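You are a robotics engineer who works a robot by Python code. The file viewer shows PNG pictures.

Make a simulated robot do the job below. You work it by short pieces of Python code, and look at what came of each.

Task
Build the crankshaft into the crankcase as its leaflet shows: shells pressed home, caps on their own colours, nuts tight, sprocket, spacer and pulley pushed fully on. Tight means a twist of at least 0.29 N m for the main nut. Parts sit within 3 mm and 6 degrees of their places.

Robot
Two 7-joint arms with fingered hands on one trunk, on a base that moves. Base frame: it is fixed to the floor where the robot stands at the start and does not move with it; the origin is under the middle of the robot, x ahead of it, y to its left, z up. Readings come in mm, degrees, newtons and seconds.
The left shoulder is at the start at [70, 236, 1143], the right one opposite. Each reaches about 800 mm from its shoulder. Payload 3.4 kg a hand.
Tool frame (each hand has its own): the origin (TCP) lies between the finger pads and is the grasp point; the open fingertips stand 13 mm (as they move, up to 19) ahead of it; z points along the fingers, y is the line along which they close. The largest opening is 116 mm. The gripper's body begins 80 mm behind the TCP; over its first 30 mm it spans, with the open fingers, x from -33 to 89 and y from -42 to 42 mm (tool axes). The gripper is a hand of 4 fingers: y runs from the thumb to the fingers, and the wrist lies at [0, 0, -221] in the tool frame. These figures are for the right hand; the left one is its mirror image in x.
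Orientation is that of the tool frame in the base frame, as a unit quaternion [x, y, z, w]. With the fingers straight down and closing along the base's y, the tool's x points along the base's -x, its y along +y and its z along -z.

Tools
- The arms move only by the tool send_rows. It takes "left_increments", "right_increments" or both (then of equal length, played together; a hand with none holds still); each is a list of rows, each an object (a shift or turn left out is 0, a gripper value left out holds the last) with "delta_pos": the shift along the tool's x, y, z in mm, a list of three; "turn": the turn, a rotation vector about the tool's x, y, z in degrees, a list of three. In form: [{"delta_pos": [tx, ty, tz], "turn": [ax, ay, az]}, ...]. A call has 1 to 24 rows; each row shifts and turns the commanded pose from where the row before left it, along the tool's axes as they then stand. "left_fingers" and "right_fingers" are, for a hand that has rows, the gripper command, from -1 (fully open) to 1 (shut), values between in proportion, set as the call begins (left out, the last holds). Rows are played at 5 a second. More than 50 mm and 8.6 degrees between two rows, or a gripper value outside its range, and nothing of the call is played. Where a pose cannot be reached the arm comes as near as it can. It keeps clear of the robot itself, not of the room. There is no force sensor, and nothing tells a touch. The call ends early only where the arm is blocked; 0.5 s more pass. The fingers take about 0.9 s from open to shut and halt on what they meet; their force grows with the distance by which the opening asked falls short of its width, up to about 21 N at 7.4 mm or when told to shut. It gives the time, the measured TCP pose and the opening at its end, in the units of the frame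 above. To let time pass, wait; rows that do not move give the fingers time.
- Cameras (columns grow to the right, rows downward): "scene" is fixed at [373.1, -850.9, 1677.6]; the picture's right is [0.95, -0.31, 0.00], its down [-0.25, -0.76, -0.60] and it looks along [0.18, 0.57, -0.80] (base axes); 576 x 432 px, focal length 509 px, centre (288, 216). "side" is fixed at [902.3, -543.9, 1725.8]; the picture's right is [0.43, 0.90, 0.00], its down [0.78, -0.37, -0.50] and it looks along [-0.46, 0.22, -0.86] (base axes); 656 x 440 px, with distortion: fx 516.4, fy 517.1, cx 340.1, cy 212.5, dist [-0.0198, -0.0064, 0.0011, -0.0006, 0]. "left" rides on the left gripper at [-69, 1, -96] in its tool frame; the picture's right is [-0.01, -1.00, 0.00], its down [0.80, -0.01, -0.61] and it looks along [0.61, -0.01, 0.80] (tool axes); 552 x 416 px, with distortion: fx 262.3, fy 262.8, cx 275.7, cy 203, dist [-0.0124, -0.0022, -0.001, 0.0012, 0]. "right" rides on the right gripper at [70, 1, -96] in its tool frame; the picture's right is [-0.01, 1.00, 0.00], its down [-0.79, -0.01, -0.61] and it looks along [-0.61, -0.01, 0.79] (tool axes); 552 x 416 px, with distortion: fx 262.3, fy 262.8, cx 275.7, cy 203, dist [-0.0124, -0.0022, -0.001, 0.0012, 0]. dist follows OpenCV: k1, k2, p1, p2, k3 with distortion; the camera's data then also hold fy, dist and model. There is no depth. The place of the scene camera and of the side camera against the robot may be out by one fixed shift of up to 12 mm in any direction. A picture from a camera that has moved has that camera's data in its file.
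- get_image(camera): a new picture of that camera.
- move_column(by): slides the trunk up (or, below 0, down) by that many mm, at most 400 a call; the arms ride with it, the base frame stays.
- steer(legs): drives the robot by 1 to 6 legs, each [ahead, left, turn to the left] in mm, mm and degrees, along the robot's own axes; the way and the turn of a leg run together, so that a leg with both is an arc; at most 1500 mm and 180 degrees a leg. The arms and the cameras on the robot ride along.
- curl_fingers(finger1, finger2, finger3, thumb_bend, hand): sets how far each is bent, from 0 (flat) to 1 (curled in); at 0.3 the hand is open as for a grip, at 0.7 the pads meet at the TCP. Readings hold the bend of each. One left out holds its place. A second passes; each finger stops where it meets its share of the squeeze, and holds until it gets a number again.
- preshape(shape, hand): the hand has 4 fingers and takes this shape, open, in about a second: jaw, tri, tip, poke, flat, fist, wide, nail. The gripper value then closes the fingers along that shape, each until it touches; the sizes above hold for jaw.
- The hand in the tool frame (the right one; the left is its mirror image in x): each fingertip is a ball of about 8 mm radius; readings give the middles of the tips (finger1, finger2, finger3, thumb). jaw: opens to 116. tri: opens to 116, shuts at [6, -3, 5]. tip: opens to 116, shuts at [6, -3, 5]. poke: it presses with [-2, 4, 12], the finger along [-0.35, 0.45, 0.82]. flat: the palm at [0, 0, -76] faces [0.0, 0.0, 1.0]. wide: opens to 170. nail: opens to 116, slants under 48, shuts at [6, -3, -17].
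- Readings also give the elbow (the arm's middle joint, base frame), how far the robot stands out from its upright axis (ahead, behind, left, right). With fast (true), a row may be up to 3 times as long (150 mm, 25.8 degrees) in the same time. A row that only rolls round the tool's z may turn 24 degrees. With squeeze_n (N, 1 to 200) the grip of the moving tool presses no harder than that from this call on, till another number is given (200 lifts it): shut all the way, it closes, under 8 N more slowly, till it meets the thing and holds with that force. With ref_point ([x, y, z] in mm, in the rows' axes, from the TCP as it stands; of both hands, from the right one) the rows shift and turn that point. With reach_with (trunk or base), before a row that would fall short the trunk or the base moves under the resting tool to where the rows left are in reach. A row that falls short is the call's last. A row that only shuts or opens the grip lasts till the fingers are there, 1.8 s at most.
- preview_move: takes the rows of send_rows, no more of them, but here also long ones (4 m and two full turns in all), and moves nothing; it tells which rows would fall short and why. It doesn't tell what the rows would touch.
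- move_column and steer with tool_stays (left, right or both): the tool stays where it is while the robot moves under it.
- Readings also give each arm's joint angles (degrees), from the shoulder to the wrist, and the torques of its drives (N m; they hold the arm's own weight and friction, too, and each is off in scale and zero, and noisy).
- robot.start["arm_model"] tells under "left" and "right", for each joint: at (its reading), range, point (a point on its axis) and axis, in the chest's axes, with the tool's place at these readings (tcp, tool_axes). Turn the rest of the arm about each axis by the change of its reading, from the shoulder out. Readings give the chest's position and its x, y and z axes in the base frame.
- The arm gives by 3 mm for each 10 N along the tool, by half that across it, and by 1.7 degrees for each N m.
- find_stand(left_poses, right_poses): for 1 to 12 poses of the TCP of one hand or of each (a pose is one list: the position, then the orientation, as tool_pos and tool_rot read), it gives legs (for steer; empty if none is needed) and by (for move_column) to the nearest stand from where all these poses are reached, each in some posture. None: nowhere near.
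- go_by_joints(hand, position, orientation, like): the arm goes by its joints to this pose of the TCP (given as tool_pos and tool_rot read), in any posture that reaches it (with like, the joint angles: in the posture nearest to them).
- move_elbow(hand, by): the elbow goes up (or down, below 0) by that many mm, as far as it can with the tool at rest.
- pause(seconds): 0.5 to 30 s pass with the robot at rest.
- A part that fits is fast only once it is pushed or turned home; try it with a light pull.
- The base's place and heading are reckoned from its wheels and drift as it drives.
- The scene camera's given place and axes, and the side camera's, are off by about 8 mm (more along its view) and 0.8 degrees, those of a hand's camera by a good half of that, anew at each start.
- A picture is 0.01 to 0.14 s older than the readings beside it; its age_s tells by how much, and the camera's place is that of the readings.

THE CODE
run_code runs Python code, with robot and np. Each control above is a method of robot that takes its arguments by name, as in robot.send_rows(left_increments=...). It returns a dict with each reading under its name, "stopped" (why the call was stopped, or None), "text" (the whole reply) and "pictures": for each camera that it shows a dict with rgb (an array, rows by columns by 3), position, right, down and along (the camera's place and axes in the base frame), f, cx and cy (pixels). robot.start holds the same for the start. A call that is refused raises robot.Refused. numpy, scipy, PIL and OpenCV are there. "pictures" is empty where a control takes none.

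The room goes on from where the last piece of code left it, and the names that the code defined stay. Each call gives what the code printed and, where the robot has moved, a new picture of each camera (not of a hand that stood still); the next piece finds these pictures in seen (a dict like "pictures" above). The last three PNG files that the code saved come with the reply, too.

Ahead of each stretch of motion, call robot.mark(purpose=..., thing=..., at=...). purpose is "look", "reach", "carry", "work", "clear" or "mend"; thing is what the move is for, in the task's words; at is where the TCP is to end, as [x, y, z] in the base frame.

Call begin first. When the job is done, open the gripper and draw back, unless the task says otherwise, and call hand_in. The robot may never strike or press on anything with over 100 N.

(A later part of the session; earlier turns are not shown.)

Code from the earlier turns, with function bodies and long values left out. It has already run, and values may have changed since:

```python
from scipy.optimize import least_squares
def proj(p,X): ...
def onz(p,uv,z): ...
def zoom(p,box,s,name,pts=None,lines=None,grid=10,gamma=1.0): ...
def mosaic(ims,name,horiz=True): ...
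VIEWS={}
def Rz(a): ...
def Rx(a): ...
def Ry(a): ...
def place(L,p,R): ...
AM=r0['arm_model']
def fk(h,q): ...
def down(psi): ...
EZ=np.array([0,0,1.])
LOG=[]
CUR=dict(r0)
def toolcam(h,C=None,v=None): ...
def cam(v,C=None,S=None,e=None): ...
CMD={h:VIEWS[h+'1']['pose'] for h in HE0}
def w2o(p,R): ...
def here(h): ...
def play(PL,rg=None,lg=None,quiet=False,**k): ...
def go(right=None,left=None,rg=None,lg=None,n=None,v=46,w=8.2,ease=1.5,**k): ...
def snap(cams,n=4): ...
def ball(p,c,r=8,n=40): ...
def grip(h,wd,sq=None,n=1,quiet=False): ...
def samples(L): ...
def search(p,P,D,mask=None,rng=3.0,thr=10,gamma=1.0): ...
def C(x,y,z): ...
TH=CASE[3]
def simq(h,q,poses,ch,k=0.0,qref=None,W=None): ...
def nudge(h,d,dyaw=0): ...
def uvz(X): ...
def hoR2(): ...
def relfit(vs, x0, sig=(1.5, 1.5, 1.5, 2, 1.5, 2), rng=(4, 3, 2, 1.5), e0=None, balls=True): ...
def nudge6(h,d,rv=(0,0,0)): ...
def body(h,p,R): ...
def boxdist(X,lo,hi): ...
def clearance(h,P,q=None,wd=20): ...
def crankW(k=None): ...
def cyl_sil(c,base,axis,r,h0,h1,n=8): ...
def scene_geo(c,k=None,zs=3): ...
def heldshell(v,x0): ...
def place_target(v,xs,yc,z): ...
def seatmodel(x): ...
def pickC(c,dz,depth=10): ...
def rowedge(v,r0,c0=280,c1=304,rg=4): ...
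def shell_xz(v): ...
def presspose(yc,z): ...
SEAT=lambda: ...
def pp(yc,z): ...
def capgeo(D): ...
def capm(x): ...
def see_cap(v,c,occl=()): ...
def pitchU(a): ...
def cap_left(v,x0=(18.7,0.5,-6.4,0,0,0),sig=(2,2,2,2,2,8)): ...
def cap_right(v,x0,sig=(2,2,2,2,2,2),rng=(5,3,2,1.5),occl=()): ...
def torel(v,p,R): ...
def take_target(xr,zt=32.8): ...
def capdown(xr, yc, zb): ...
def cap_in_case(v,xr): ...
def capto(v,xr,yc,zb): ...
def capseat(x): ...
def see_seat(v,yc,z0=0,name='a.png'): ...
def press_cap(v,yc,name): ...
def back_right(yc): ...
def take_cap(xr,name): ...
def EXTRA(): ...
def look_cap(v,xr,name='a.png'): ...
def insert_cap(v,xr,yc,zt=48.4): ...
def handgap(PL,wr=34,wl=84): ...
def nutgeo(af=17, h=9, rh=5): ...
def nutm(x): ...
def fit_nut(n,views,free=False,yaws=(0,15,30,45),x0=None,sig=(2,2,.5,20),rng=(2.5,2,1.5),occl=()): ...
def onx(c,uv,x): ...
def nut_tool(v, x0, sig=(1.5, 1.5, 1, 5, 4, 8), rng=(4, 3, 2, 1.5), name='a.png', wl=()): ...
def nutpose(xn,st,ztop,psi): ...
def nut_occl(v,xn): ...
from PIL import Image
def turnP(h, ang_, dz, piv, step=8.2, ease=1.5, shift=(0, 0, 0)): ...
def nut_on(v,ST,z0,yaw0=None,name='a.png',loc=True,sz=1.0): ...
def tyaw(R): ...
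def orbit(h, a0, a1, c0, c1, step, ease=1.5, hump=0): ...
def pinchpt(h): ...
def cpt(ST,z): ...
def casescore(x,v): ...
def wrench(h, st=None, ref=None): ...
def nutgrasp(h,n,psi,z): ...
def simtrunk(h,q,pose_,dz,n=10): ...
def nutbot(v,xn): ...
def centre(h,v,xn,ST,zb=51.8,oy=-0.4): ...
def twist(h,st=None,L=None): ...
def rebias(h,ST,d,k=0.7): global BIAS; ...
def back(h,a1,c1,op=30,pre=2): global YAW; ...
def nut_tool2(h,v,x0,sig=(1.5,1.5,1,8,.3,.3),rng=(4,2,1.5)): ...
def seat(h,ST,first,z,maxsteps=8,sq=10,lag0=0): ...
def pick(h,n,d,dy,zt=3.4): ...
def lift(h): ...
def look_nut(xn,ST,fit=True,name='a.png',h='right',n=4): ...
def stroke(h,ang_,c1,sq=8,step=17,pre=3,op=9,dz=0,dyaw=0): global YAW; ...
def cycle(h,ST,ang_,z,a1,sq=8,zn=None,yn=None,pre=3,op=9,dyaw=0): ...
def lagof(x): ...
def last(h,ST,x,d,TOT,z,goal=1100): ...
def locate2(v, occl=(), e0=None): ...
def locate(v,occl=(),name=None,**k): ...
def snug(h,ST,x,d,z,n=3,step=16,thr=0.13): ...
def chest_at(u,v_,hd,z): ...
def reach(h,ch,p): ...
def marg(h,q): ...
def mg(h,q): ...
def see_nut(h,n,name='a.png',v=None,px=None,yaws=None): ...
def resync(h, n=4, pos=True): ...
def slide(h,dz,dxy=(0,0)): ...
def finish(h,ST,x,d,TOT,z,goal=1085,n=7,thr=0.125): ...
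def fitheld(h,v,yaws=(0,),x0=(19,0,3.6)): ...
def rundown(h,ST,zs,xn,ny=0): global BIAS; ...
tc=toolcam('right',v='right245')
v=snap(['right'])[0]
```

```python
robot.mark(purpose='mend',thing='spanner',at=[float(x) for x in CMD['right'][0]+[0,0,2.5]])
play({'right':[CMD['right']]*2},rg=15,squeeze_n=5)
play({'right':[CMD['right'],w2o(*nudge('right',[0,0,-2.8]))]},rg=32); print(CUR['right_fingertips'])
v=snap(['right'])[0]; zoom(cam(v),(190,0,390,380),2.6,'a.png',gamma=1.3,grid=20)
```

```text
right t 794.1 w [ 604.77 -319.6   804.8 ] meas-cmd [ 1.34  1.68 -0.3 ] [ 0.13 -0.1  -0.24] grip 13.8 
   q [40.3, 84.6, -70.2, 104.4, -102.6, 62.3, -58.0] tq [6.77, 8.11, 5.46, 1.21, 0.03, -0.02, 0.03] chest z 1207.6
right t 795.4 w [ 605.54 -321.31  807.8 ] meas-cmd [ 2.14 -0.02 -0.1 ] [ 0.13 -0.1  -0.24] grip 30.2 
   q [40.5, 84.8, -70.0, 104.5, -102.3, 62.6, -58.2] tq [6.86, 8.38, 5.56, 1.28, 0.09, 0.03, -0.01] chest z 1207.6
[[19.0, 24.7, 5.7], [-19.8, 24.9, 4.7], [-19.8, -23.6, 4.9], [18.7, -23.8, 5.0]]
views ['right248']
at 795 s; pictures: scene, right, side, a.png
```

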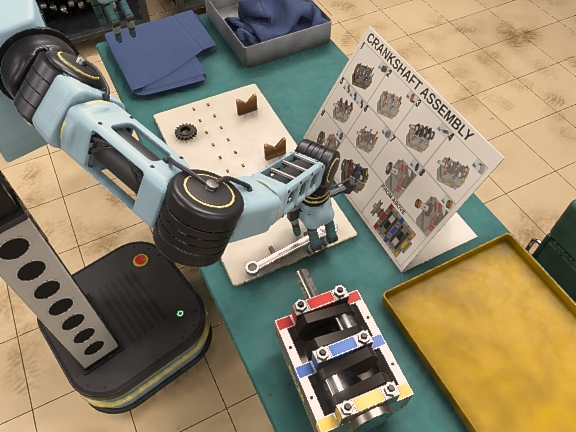

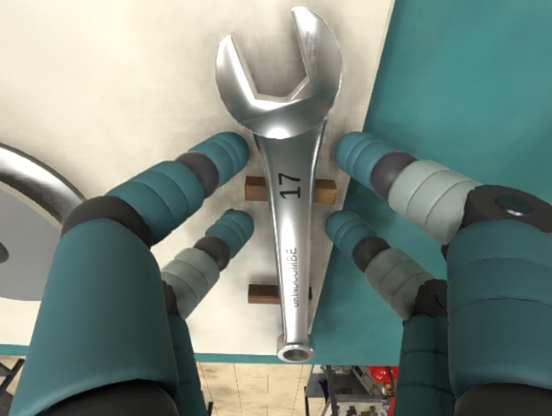

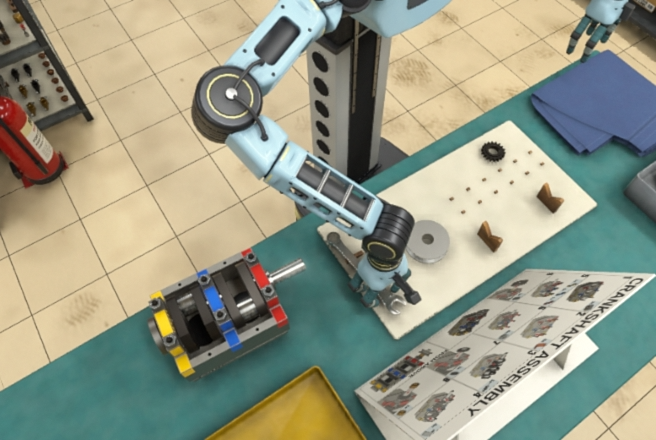

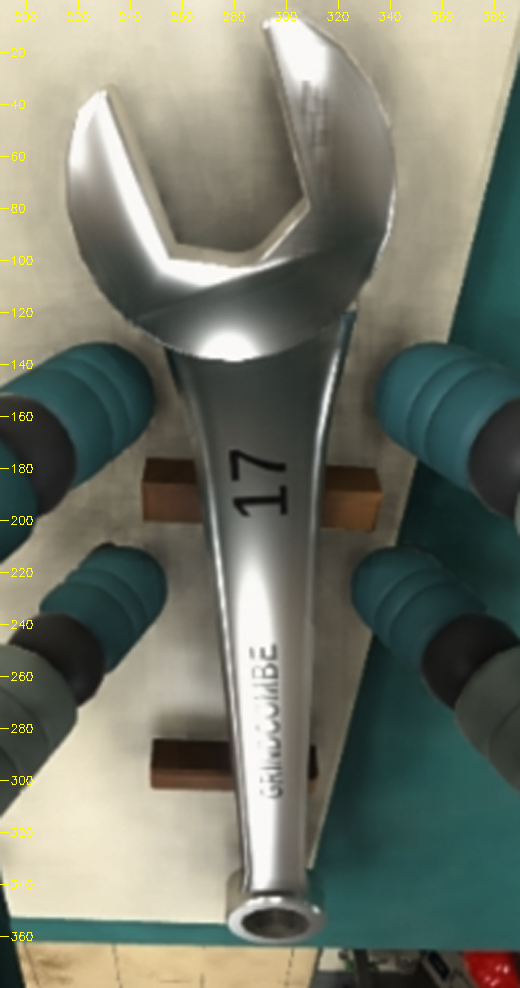

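```python
play({'right':[w2o(*nudge('right',[0,-0.5,0],-1.5)),w2o(*nudge('right',[0,-0.5,0],-3))]+[w2o(*nudge('right',[0,-0.5,0],-3))]},rg=13,squeeze_n=5); print(CUR['right_fingertips'])
v=snap(['right'])[0]; mosaic([zoom(cam('right246'),(190,0,390,380),2.6,None,gamma=1.3,grid=20),zoom(cam(v),(190,0,390,380),2.6,None,gamma=1.3,grid=20)],'a.png')
```

```text
right t 796.6 w [ 604.58 -318.6   808.1 ] meas-cmd [1.24 2.19 0.2 ] [ 0.12 -0.11  0.12] grip 18.0 
   q [40.4, 84.8, -69.9, 104.6, -102.3, 62.7, -55.3] tq [6.29, 7.81, 5.46, 0.95, 0.05, -0.06, 0.02] chest z 1207.6
[[19.1, 17.0, 4.4], [-19.7, 17.4, 4.1], [-18.9, -14.6, 3.5], [19.1, -16.3, 4.2]]
views ['right249']
at 797 s; pictures: scene, right, side, a.png
```

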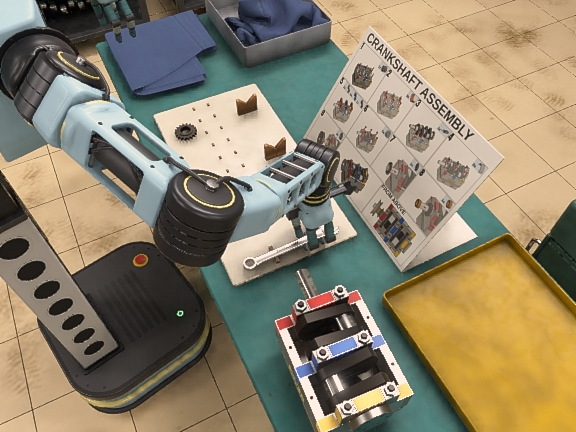

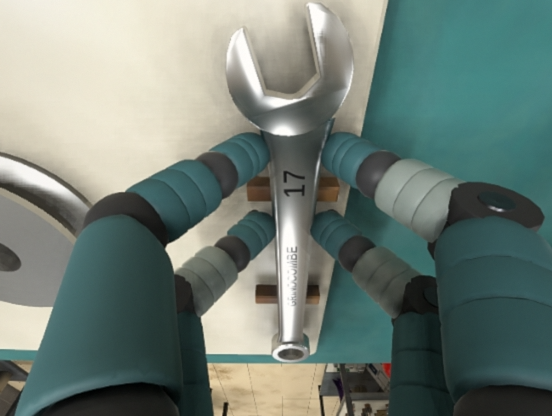

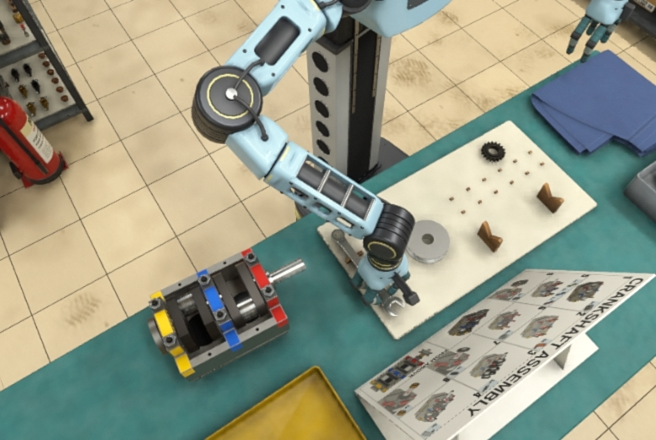

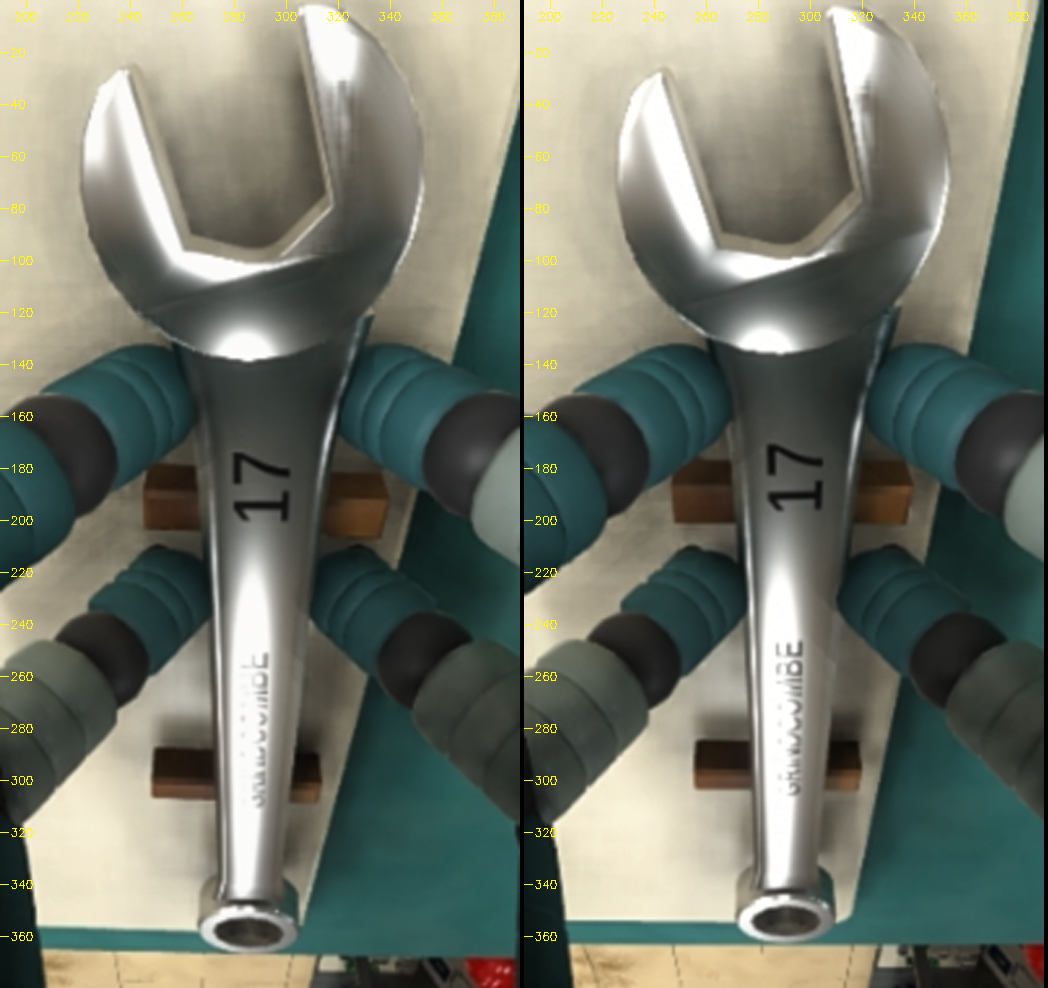

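```python
ims=[]
for v in ('right246','right249'):
    tc=toolcam('right',v=v); tc['rgb']=VIEWS[v]['pic']['rgb']; L=[]
    for t in VIEWS[v]['tips']:
        P=ball(tc,t,8,24); L.append(proj(tc,np.r_[P,P[:1]]))
    ims.append(mosaic([zoom(tc,(225,115,365,260),4.5,None,gamma=.8,grid=20),zoom(tc,(225,115,365,260),4.5,None,gamma=.8,grid=20,lines=L)],None))
mosaic(ims,'a.png',horiz=False)
```

```text
at 797 s; pictures: a.png
```

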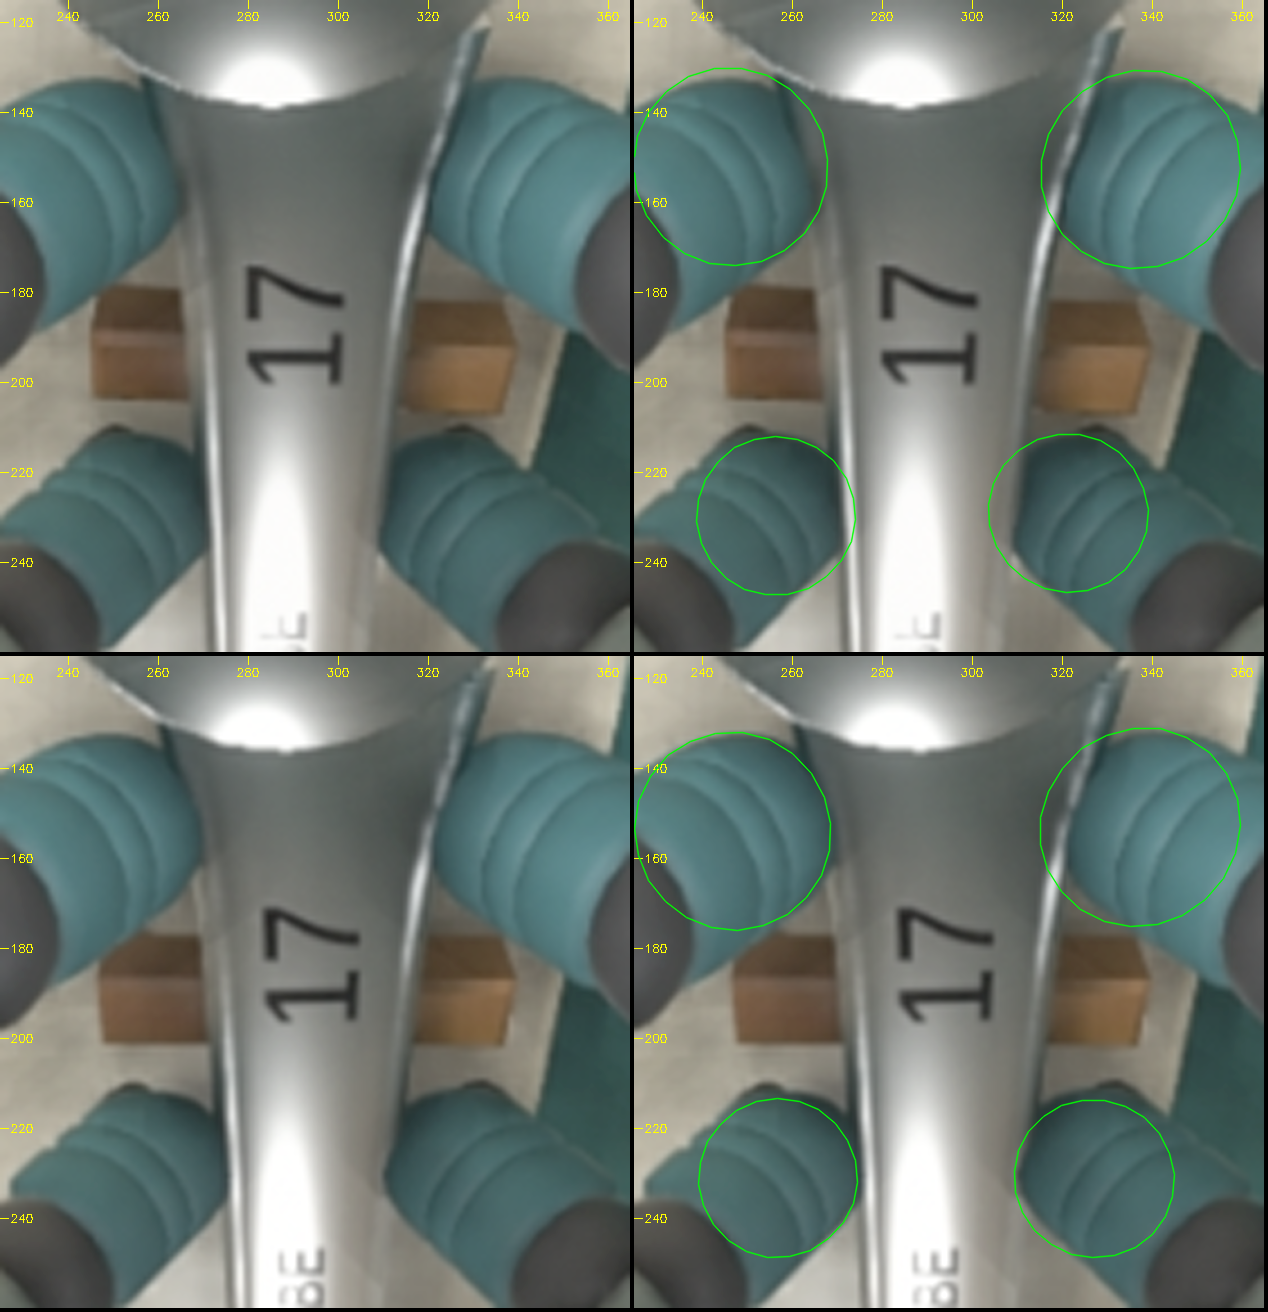

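```python
grip('right',10,sq=10,n=3)
v=snap(['right'])[0]; mosaic([zoom(cam('right249'),(190,0,390,380),2.6,None,gamma=1.3,grid=20),zoom(cam(v),(190,0,390,380),2.6,None,gamma=1.3,grid=20)],'a.png')
```

```text
right t 797.4 w [ 604.48 -318.79  807.9 ] meas-cmd [ 1.14  1.99 -0.  ] [ 0.12 -0.11  0.12] grip 18.5 
   q [40.4, 84.8, -69.9, 104.6, -102.3, 62.7, -55.4] tq [7.01, 7.78, 5.69, 1.11, 0.07, -0.06, 0.02] chest z 1207.6
   tips [[19.0, 17.9, 4.5], [-19.0, 16.4, 3.8], [-18.5, -12.8, 3.8], [19.3, -15.4, 3.5]]
views ['right250']
at 797 s; pictures: scene, side, a.png
```

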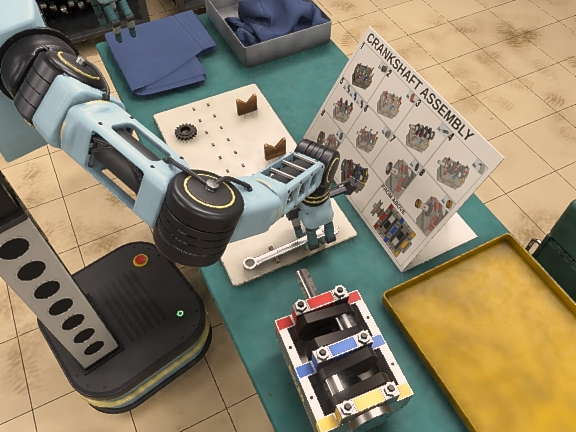

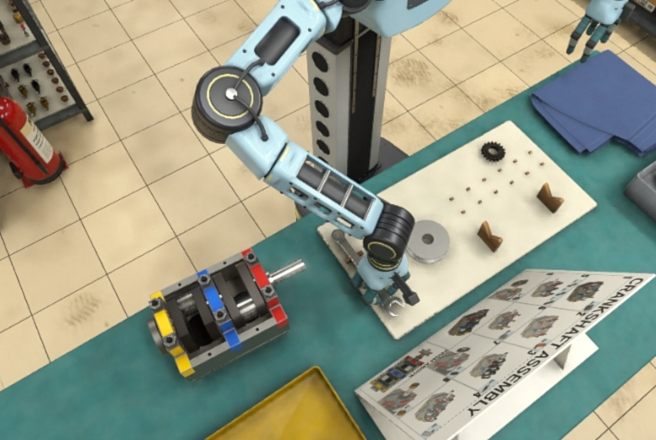

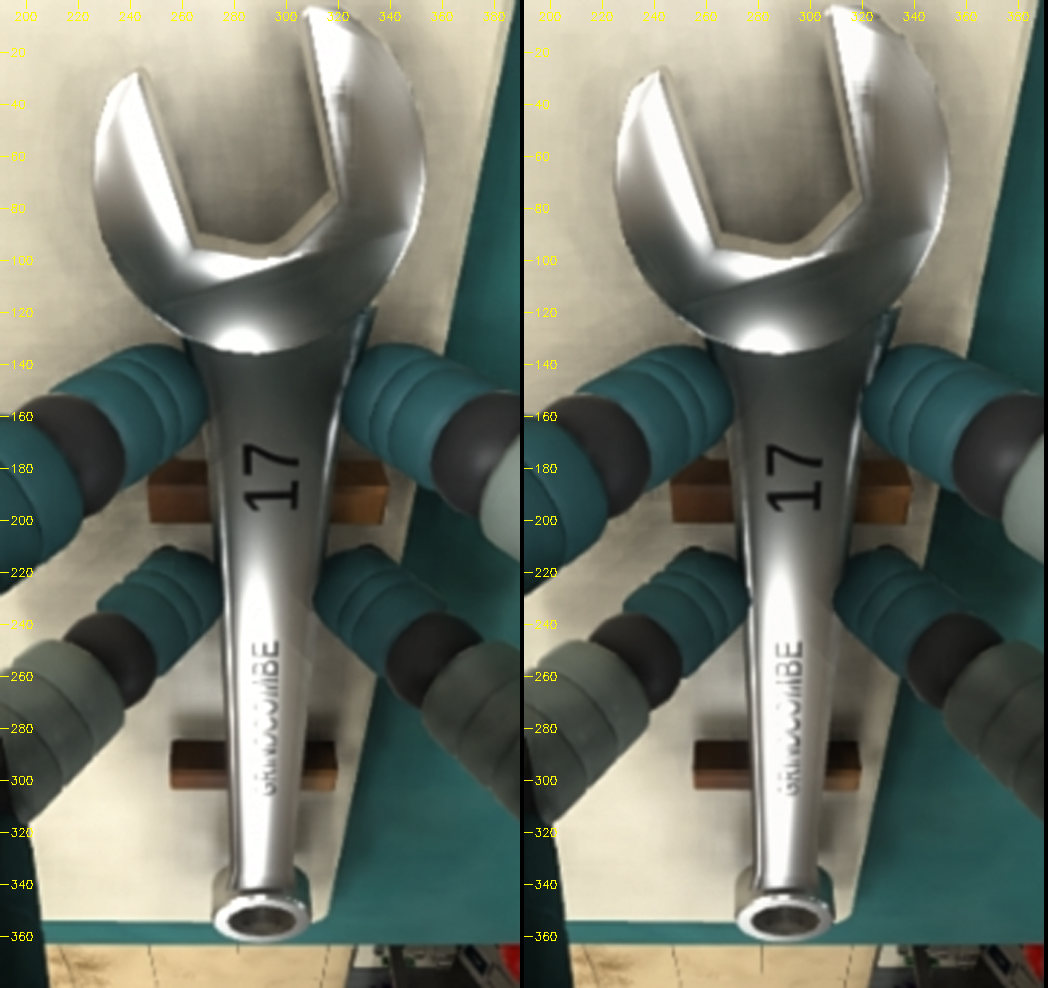

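```python
grip('right',7,sq=16,n=2)
v1=snap(['right'],2)[0]
ok=CUR['right_grip_width']>12; SPAN0=dict(cmd=here('right'),view=v1)
if ok:
    robot.mark(purpose='carry',thing='spanner',at=[float(x) for x in w2o(C(-80,84,45),down(0))[0]])
    p,R=here('right'); go(right=[(p+[0,0,12],R,5)]); print(CUR['right_fingertips'],wrench('right'))
v=snap(['right'])[0]; mosaic([zoom(cam(v1),(190,0,390,380),2.6,None,gamma=1.3,grid=20),zoom(cam(v),(190,0,390,380),2.6,None,gamma=1.3,grid=20)],'a.png')
```

```text
right t 798.2 w [ 604.48 -318.69  807.9 ] meas-cmd [ 1.14  2.09 -0.  ] [ 0.12 -0.11  0.12] grip 18.5 
   q [40.4, 84.8, -69.9, 104.6, -102.3, 62.7, -55.3] tq [6.88, 7.99, 5.7, 1.0, 0.03, -0.04, 0.03] chest z 1207.6
   tips [[19.6, 16.6, 4.1], [-19.0, 16.4, 3.8], [-19.6, -12.9, 2.5], [19.3, -15.4, 3.5]]
views ['right251']
right t 799.4 w [ 604.37 -319.49  820.3 ] meas-cmd [1.04 1.29 0.4 ] [ 0.25 -0.21  0.12] grip 18.5 
   q [41.0, 86.4, -69.0, 106.2, -101.4, 63.9, -55.5] tq [7.26, 8.51, 5.94, 1.24, 0.12, 0.11, -0.02] chest z 1207.6
[[19.6, 16.6, 4.1], [-19.0, 16.4, 3.8], [-19.6, -12.9, 2.5], [19.3, -15.4, 3.5]] [ 0.06 -0.17 -0.02]
views ['right252']
at 799 s; pictures: scene, right, side, a.png
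```

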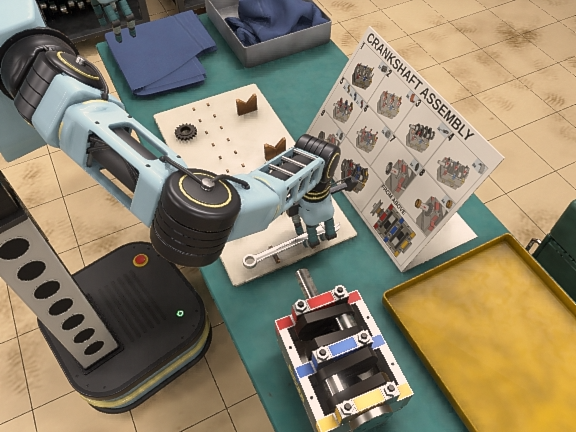

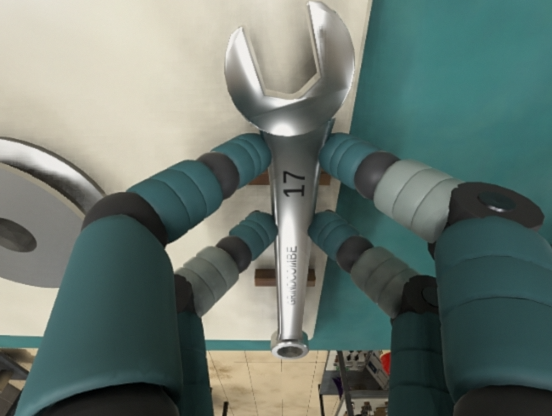

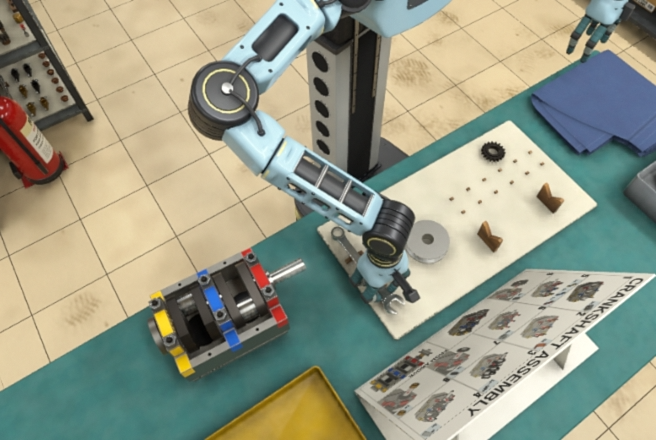

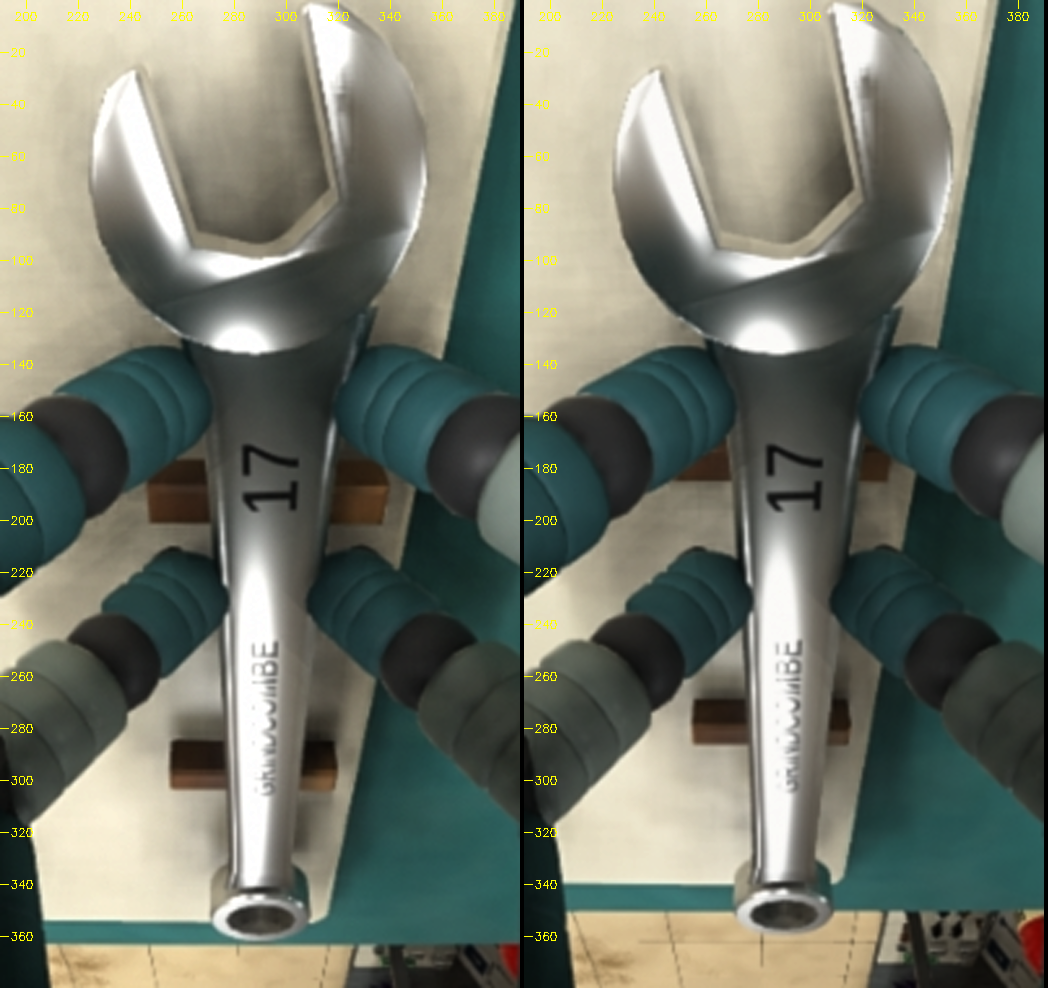

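```python
JW=np.array([18.0,8.0,19.0,3.6])  # width, thickness, length, throat depth
def jawgeo(j=None):
    w,t,l,dp=JW if j is None else j
    # origin: middle between the throat corners on the top face; x out of the jaws, z down (as the tool)
    L=[]
    for z in (0,t):
        for s in (1,-1):
            L.append(np.linspace([0.7,s*w/2,z],[l-1.5,s*w/2,z],10)); L.append(np.linspace([-0.35,s*(w/2-0.8),z],[-dp*0.8,s*w/2*0.27,z],5))
    return L
def jawpose(x): return x[:3],Rz(x[3])@Ry(x[4])@Rx(x[5])
def fitjaw(v,x0,free=False,name='a.png',sig=(1.5,1.5,.15,3,.3,.3),extra=()):
    tc=toolcam('right',v=v); tc['rgb']=VIEWS[v]['pic']['rgb']; x0=np.array(x0,float); z0=np.r_[x0,JW]; z=z0.copy(); sg=np.r_[sig,np.array([1,1.5,.01,1])*(1 if free else 1e-3)]
    def m(z): p,R=jawpose(z[:6]); return place(jawgeo(z[6:]),p,R)
    for rg in (2.5,1.8,1.3):
        P,D=samples(m(z)); i,u,n=search(tc,P,D,None,rg,6,1.0)
        def res(q):
            r=((proj(tc,samples(m(q))[0][i])-u)*n).sum(1)/0.5; return np.r_[np.sign(r)*np.sqrt(np.log1p(r**2)),(q-z0)/sg]
        z=least_squares(res,z,x_scale=sg).x
    print('jaw',z[:6],z[6:] if free else '','n',len(i))
    if name: zoom(tc,(215,0,365,125),7,name,gamma=1.0,grid=20,lines=[proj(tc,l) for l in m(z)]+[proj(tc,l) for l in extra])
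    return z
tc=toolcam('right',v='right252'); A,B=[onz(tc,np.array(u),1.6) for u in ((264,95.5),(321,77))]; T1=onz(tc,np.array((243,27.)),1.6); print(A,B,np.linalg.norm(A-B),T1)
z=fitjaw('right252',np.r_[(A+B)/2,-15.5,0,0],free=True)
zoom(cam('right252'),(215,0,365,125),7,'b.png',grid=20)
```

```text
[40.52 -9.11  1.6 ] [45.7   8.25  1.6 ] 18.120867607694283 [ 58.55 -14.22   1.6 ]
jaw [ 43.34  -0.48   1.6  -16.28   0.17   0.14] [18.99  7.15 19.    4.46] n 52
at 799 s; pictures: a.png, b.png
```

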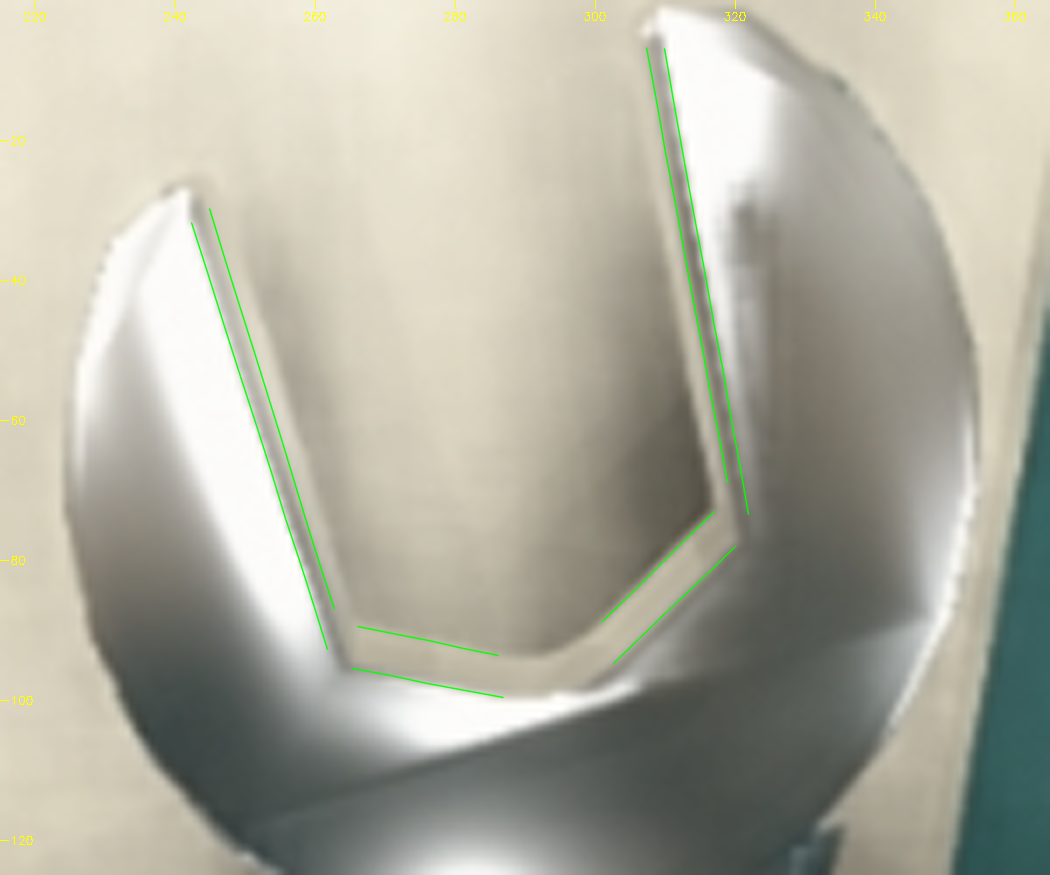

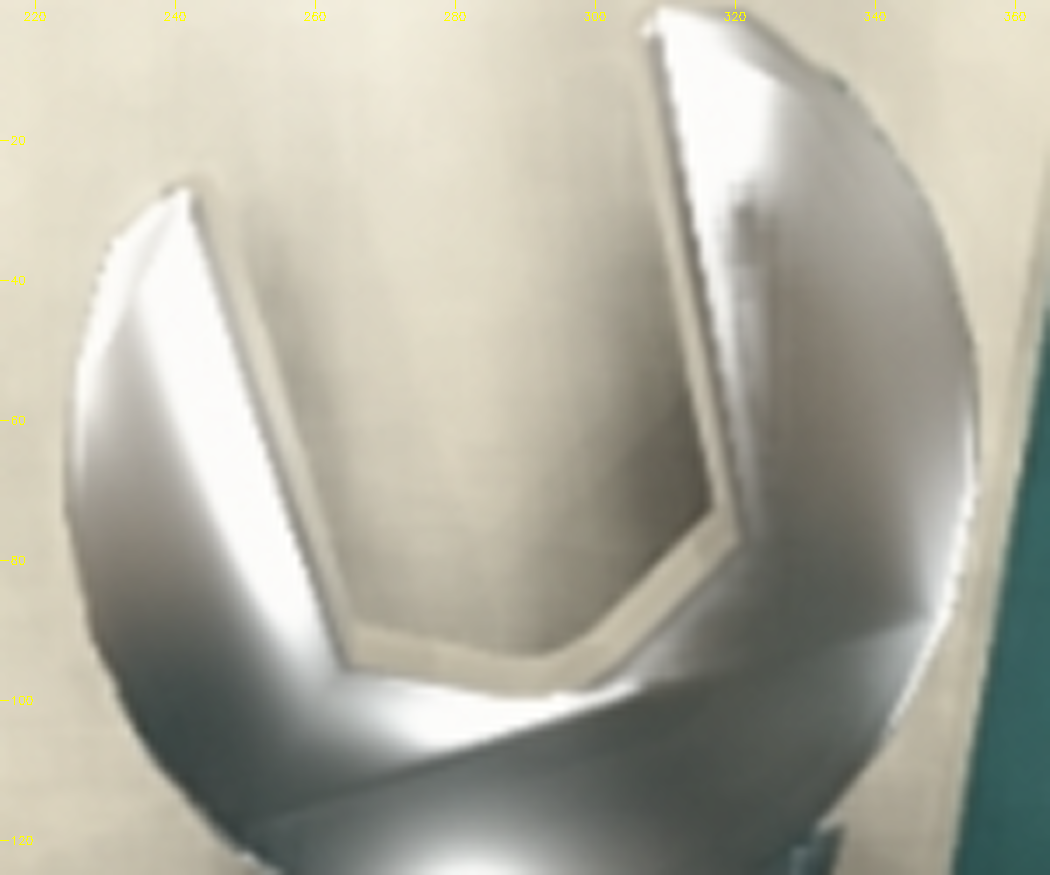

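```python
import inspect, time
print(CUR['text'])
w=snap(['scene','side','right']); print(w)
for v,n in zip(w,'abc'):
    im=VIEWS[v]['pic']['rgb']; Image.fromarray(im).resize((im.shape[1]*2,im.shape[0]*2),Image.LANCZOS).save(n+'.png')
print(AM['right']['range'])
```

```text
clock: 799.4
left_tool_pos: [317.5, 353.5, 928.6]
left_tool_rot: [0.983, 0.181, 0.001, 0.001]
left_grip_width: 69.9
left_shape: jaw
left_bend: [0.46, 0.46, 0.46, 0.46]
left_fingertips: [[-18.3, 42.4, 4.7], [19.0, 43.5, 5.3], [19.5, -43.1, 4.9], [-18.6, -42.7, 4.9]]
left_joint angles: [33.5, 79.5, -43.0, 131.8, -102.6, 89.0, 137.8]
left_joint torques: [3.79, 7.78, 4.77, 1.95, -0.07, 0.0, 0.0]
left_elbow: [33.0, 467.7, 1158.4]
right_tool_pos: [603.5, -313.0, 820.3]
right_tool_rot: [0.997, 0.078, 0.002, -0.002]
right_grip_width: 18.5
right_shape: jaw
right_bend: [0.64, 0.65, 0.67, 0.64]
right_fingertips: [[19.6, 16.6, 4.1], [-19.0, 16.4, 3.8], [-19.6, -12.9, 2.5], [19.3, -15.4, 3.5]]
right_joint angles: [41.0, 86.4, -69.0, 106.2, -101.4, 63.9, -55.5]
right_joint torques: [7.26, 8.51, 5.94, 1.24, 0.12, 0.11, -0.02]
right_elbow: [379.7, -478.5, 1181.2]
right joints allow a turn about the tool's z of: [220.0, -110.0]
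trunk travel left (down, up): [-712.0, 228.0]
robot x, y, heading: [100.1, -49.6, 21.4]
stands out: [466.0, 263.0, 571.0, 567.0]
chest position: [101.9, -47.8, 1207.6]
chest axes: [[0.93, 0.3677, -0.0017], [-0.3677, 0.93, 0.0005], [0.0018, 0.0002, 1.0]]
views ['scene253', 'side253', 'right253']
['scene253', 'side253', 'right253']
[[-66.0, 170.0], [-23.0, 147.0], [-147.0, 147.0], [2.0, 144.0], [-164.0, 164.0], [-115.0, 115.0], [-172.0, 172.0]]
at 799 s; pictures: a.png, b.png, c.png
```

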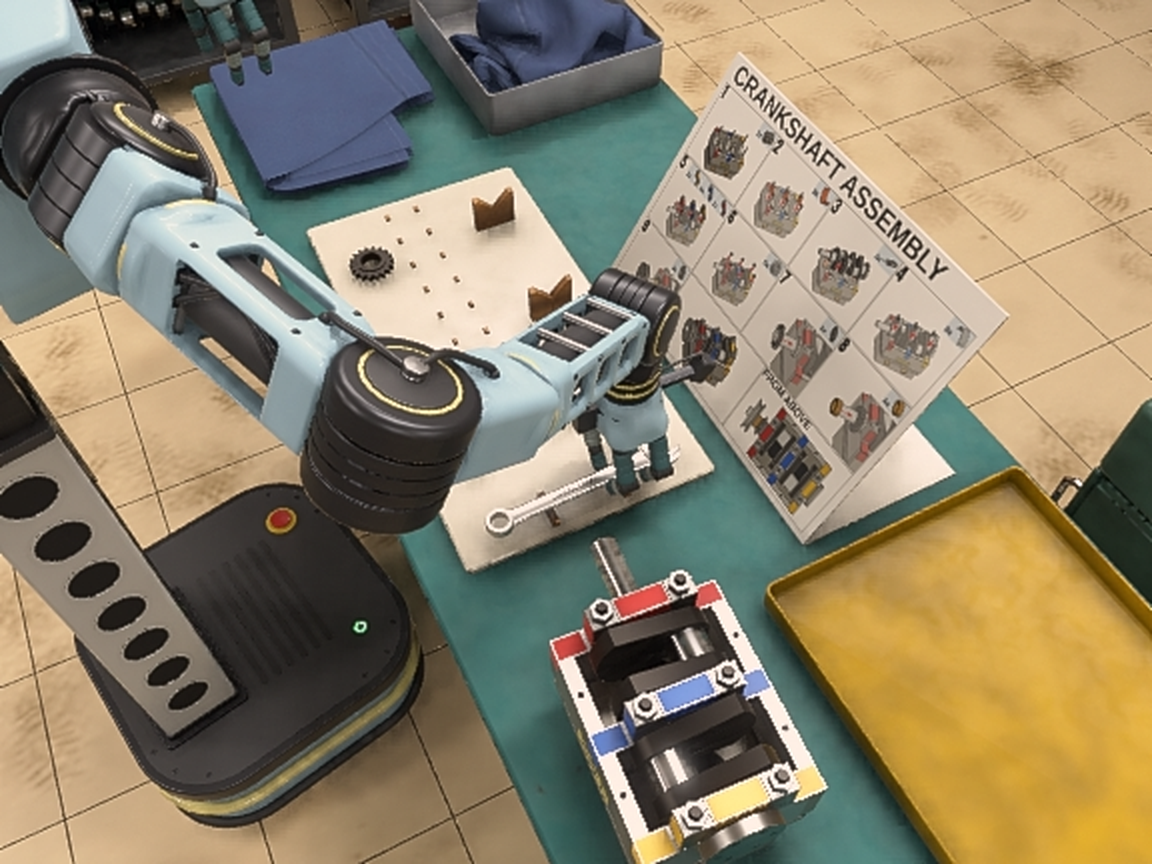

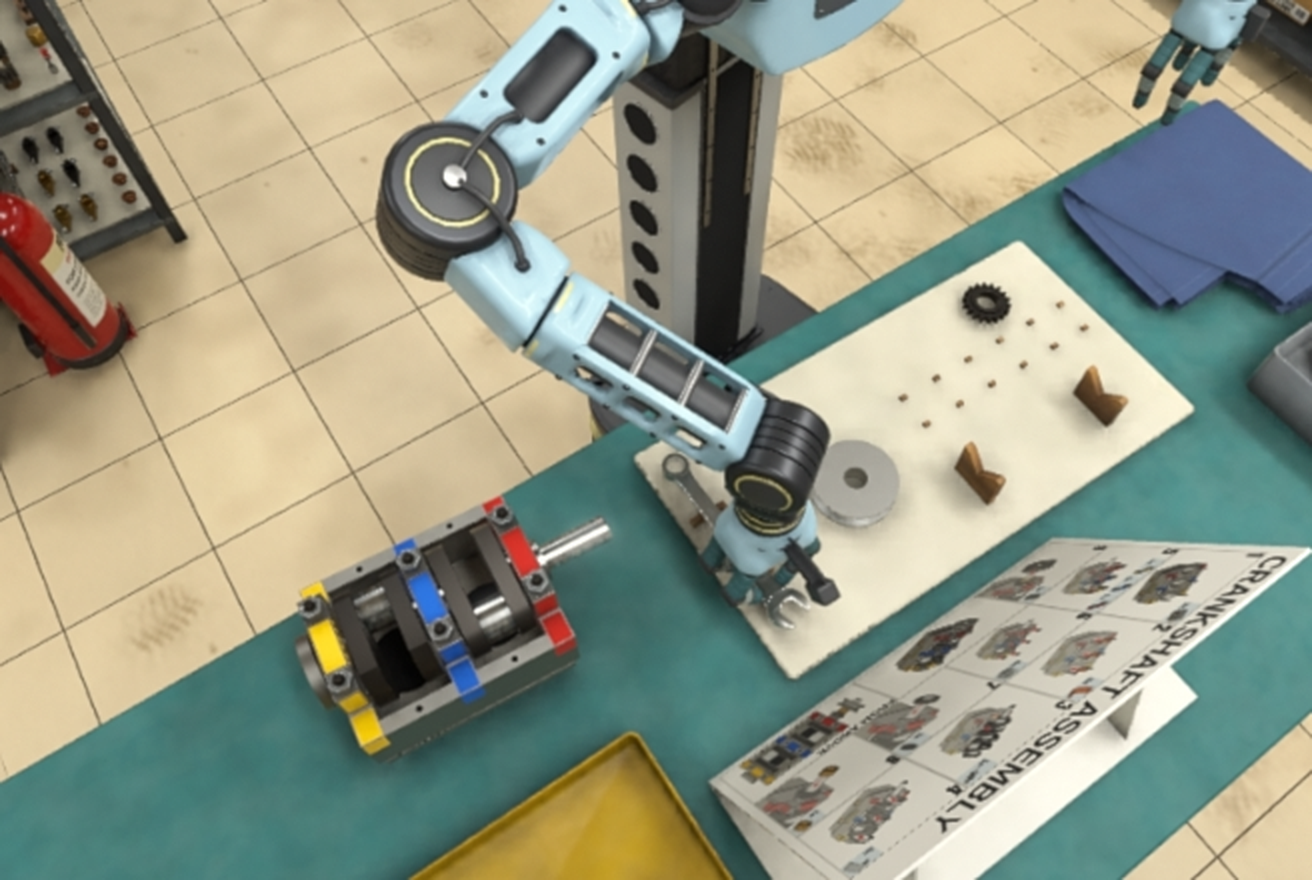

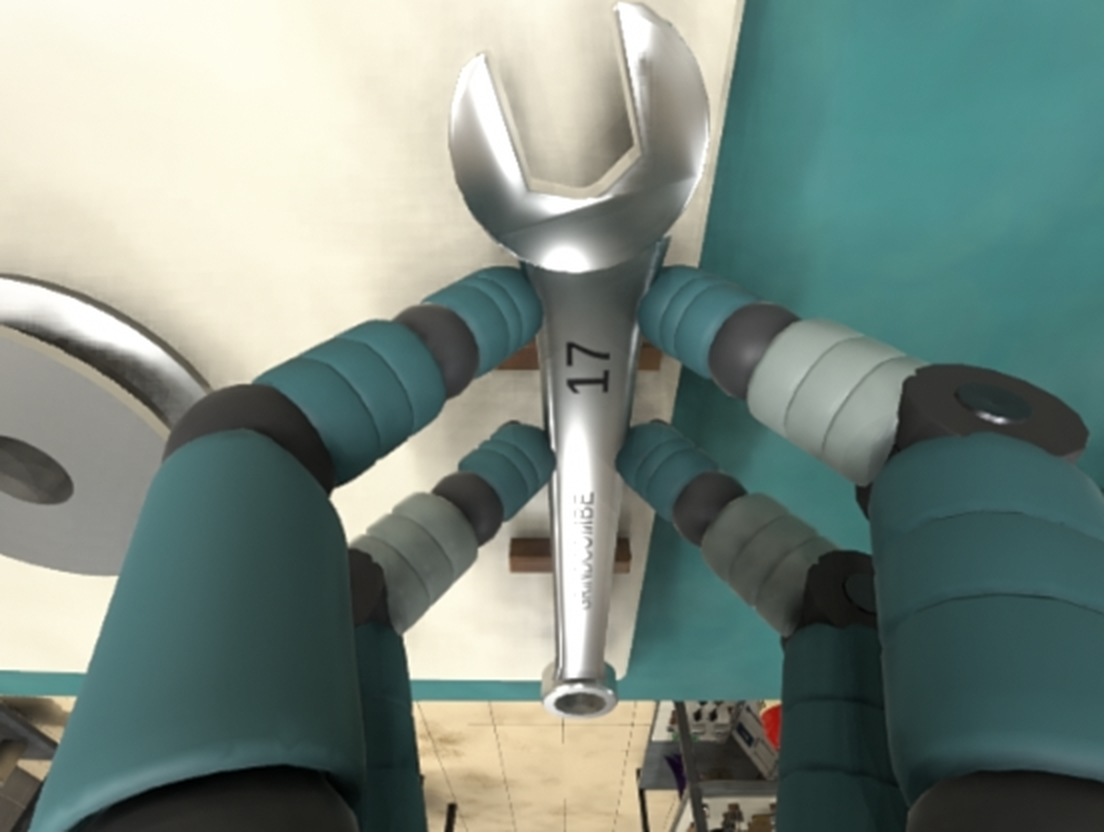

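```python
JA=16.3; JO=np.array([43.2,-0.45,1.6]); JD=np.array([np.cos(np.radians(JA)),-np.sin(np.radians(JA)),0])
NUT={'YF':(34,-84.1),'YN':(-34,-84.1),'BF':(34,0.0),'BN':(-34,0.0),'RN':(-34,84.1),'RF':(34,84.1)}
def spose(nm,th,out=8.5,z=48):
    R=down(TH+th); t=JO+JD*out; t[2]=0
    return C(*NUT[nm],z)-R@t,R
def seqposes(seq,start):
    P=[]; lab=[]; cur=start
    for nm,a in seq:
        tgt=spose(nm,a,27,75); a0=cur[2]
        for s in np.linspace(0,1,8)[1:]:
            P.append((cur[0]+(tgt[0]-cur[0])*s,down(TH+a0+(a-a0)*s))); lab.append('')
        for b in np.linspace(a,a-65,6): P.append(spose(nm,b)); lab.append('%s %.0f'%(nm,b))
        e=spose(nm,a-65,27,75); P.append(e); lab.append(''); cur=(e[0],None,a-65)
    return P,lab
for (u,v,hd,z) in [(86,-286,9,1200),(86,-286,9,1240),(95,-330,9,1220)]:
    ch=chest_at(u,v,hd,z)
    q=np.array(CUR['right_joint angles']); 
    a,b,_=fk('right',q); p0=ch[0]+ch[1]@a; R0=ch[1]@b
    q=simq('right',q,[(p0+EZ*s,R0) for s in np.linspace(0,1000-p0[2],6)],ch)[-1]; p0[2]=1000
    for seq in ([('YN',260.3),('BN',237.7),('RN',187.5),('RF',98.5),('BF',52.9),('YF',13.2)],[('BN',237.7),('YN',200.3),('RN',127.5),('RF',98.5),('BF',52.9),('YF',13.2)]):
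        P,lab=seqposes(seq,(p0,None,tyaw(R0)%360-TH)); Q=simq('right',q,P,ch)
        print((u,v,hd,z),'start',uvz(p0).round(),q.round())
        for i,(l,qq) in enumerate(zip(lab,Q)):
            if l and (not lab[i-1] or not lab[i+1]): print('   ',l,qq.round().astype(int),'m %.0f'%mg('right',qq))
```

```text
(86, -286, 9, 1200) start [ 466. -707. 1000.] [ 55.  96. -54. 115. -86.  90. -57.]
    YN 260 [  53  109  -68  109  -83   74 -164] m 35
    YN 195 [ 52 118 -69 122 -83  69 -93] m 22
    BN 238 [  52  109  -65  126  -87   74 -123] m 18
    BN 173 [ 51 111 -64 137 -89  73 -48] m 7
    RN 188 [ 50  98 -59 143 -94  81 -45] m 1
    RN 122 [ 51  81 -58 140 -98  90  30] m 4
    RF 98 [  56   65  -58  119 -102   97   46] m 18
    RF 34 [  56   60  -55  106 -104   99  102] m 16
    BF 53 [  53   72  -54  107 -100   94   73] m 21
    BF -12 [  53   73  -51   97 -100   94  128] m 21
    YF 13 [ 52  77 -52  90 -98  91  92] m 24
    YF -52 [ 50  83 -51  86 -95  89 149] m 26
(86, -286, 9, 1200) start [ 466. -707. 1000.] [ 55.  96. -54. 115. -86.  90. -57.]
    BN 238 [  53  109  -66  126  -87   74 -123] m 18
    BN 173 [ 52 110 -65 137 -89  74 -48] m 7
    YN 200 [ 55 117 -72 121 -84  71 -99] m 23
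    YN 135 [ 53 113 -68 128 -87  73 -22] m 16
    RN 128 [ 52  82 -59 140 -98  90  25] m 4
    RN 62 [  54   71  -57  128 -100   95   86] m 16
    RF 98 [  57   65  -59  119 -101   97   46] m 18
    RF 34 [  57   60  -56  106 -104   99  102] m 16
    BF 53 [ 54  72 -55 107 -99  94  73] m 21
    BF -12 [  54   73  -53   97 -100   94  128] m 21
    YF 13 [ 53  77 -53  90 -97  91  93] m 24
    YF -52 [ 51  83 -52  86 -94  88 149] m 27
(86, -286, 9, 1240) start [ 466. -707. 1000.] [ 52.  96. -58. 115. -89.  83. -57.]
    YN 260 [  49  106  -70  107  -85   68 -163] m 37
    YN 195 [ 47 115 -73 121 -86  62 -92] m 23
    BN 238 [  47  107  -68  125  -91   67 -122] m 19
    BN 173 [ 47 107 -69 135 -96  68 -46] m 9
    RN 188 [  46   95  -65  141 -102   76  -44] m 3
    RN 122 [  48   80  -63  138 -105   85   30] m 6
    RF 98 [  53   65  -61  118 -106   92   46] m 23
    RF 34 [  53   59  -57  105 -107   94  101] m 21
    BF 53 [  50   71  -56  105 -103   89   73] m 26
    BF -12 [  49   72  -53   96 -102   88  128] m 27
    YF 13 [ 48  76 -54  89 -99  86  92] m 29
    YF -52 [ 45  81 -52  85 -95  83 149] m 32
(86, -286, 9, 1240) start [ 466. -707. 1000.] [ 52.  96. -58. 115. -89.  83. -57.]
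    BN 238 [  48  107  -69  125  -92   68 -122] m 19
    BN 173 [ 48 107 -69 135 -96  68 -46] m 9
    YN 200 [ 50 114 -75 120 -87  64 -98] m 24
    YN 135 [ 50 110 -72 127 -92  66 -21] m 17
    RN 128 [  49   81  -65  139 -105   84   25] m 5
    RN 62 [  51   71  -62  126 -105   89   85] m 18
    RF 98 [  54   65  -63  118 -105   91   46] m 24
    RF 34 [  54   60  -59  105 -107   93  102] m 22
    BF 53 [  52   72  -59  105 -102   88   73] m 27
    BF -12 [  51   72  -56   96 -101   88  128] m 27
    YF 13 [ 50  77 -56  89 -98  85  92] m 30
    YF -52 [ 48  82 -55  85 -95  83 149] m 32
(95, -330, 9, 1220) start [ 475. -751. 1000.] [ 53.  96. -56. 115. -88.  86. -57.]
    YN 260 [  51  109  -69  118  -86   70 -155] m 26
    YN 195 [ 50 117 -71 131 -88  66 -84] m 13
    BN 238 [  49  107  -66  133  -92   72 -113] m 11
    BN 173 [ 50 105 -66 143 -96  73 -36] m 1
    RN 188 [  49   88  -62  144 -102   84  -34] m 0
    RN 122 [  50   71  -62  141 -105   93   39] m 3
    RF 98 [  55   58  -61  121 -106   97   54] m 18
    RF 34 [  54   54  -56  108 -108   99  109] m 16
    BF 53 [  51   68  -54  111 -103   94   81] m 21
    BF -12 [  49   70  -50  103 -103   93  136] m 22
    YF 13 [ 48  77 -50  98 -99  89 101] m 26
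    YF -52 [ 44  84 -50  96 -95  85 158] m 30
(95, -330, 9, 1220) start [ 475. -751. 1000.] [ 53.  96. -56. 115. -88.  86. -57.]
    BN 238 [  50  107  -66  133  -92   72 -113] m 11
    BN 173 [ 50 105 -66 143 -96  73 -36] m 1
    YN 200 [ 53 116 -73 130 -88  67 -90] m 14
    YN 135 [ 52 110 -70 135 -92  71 -12] m 9
    RN 128 [  53   72  -65  142 -105   92   34] m 2
    RN 62 [  53   64  -61  129 -105   96   94] m 15
    RF 98 [  57   59  -64  121 -105   96   54] m 19
    RF 34 [  56   55  -59  108 -107   98  109] m 17
    BF 53 [  53   69  -57  111 -102   93   81] m 22
    BF -12 [  52   71  -54  103 -102   92  136] m 23
    YF 13 [ 51  77 -54  98 -98  88 101] m 27
    YF -52 [ 48  84 -54  96 -94  85 158] m 30
at 799 s; pictures: none, as the robot has not moved
```

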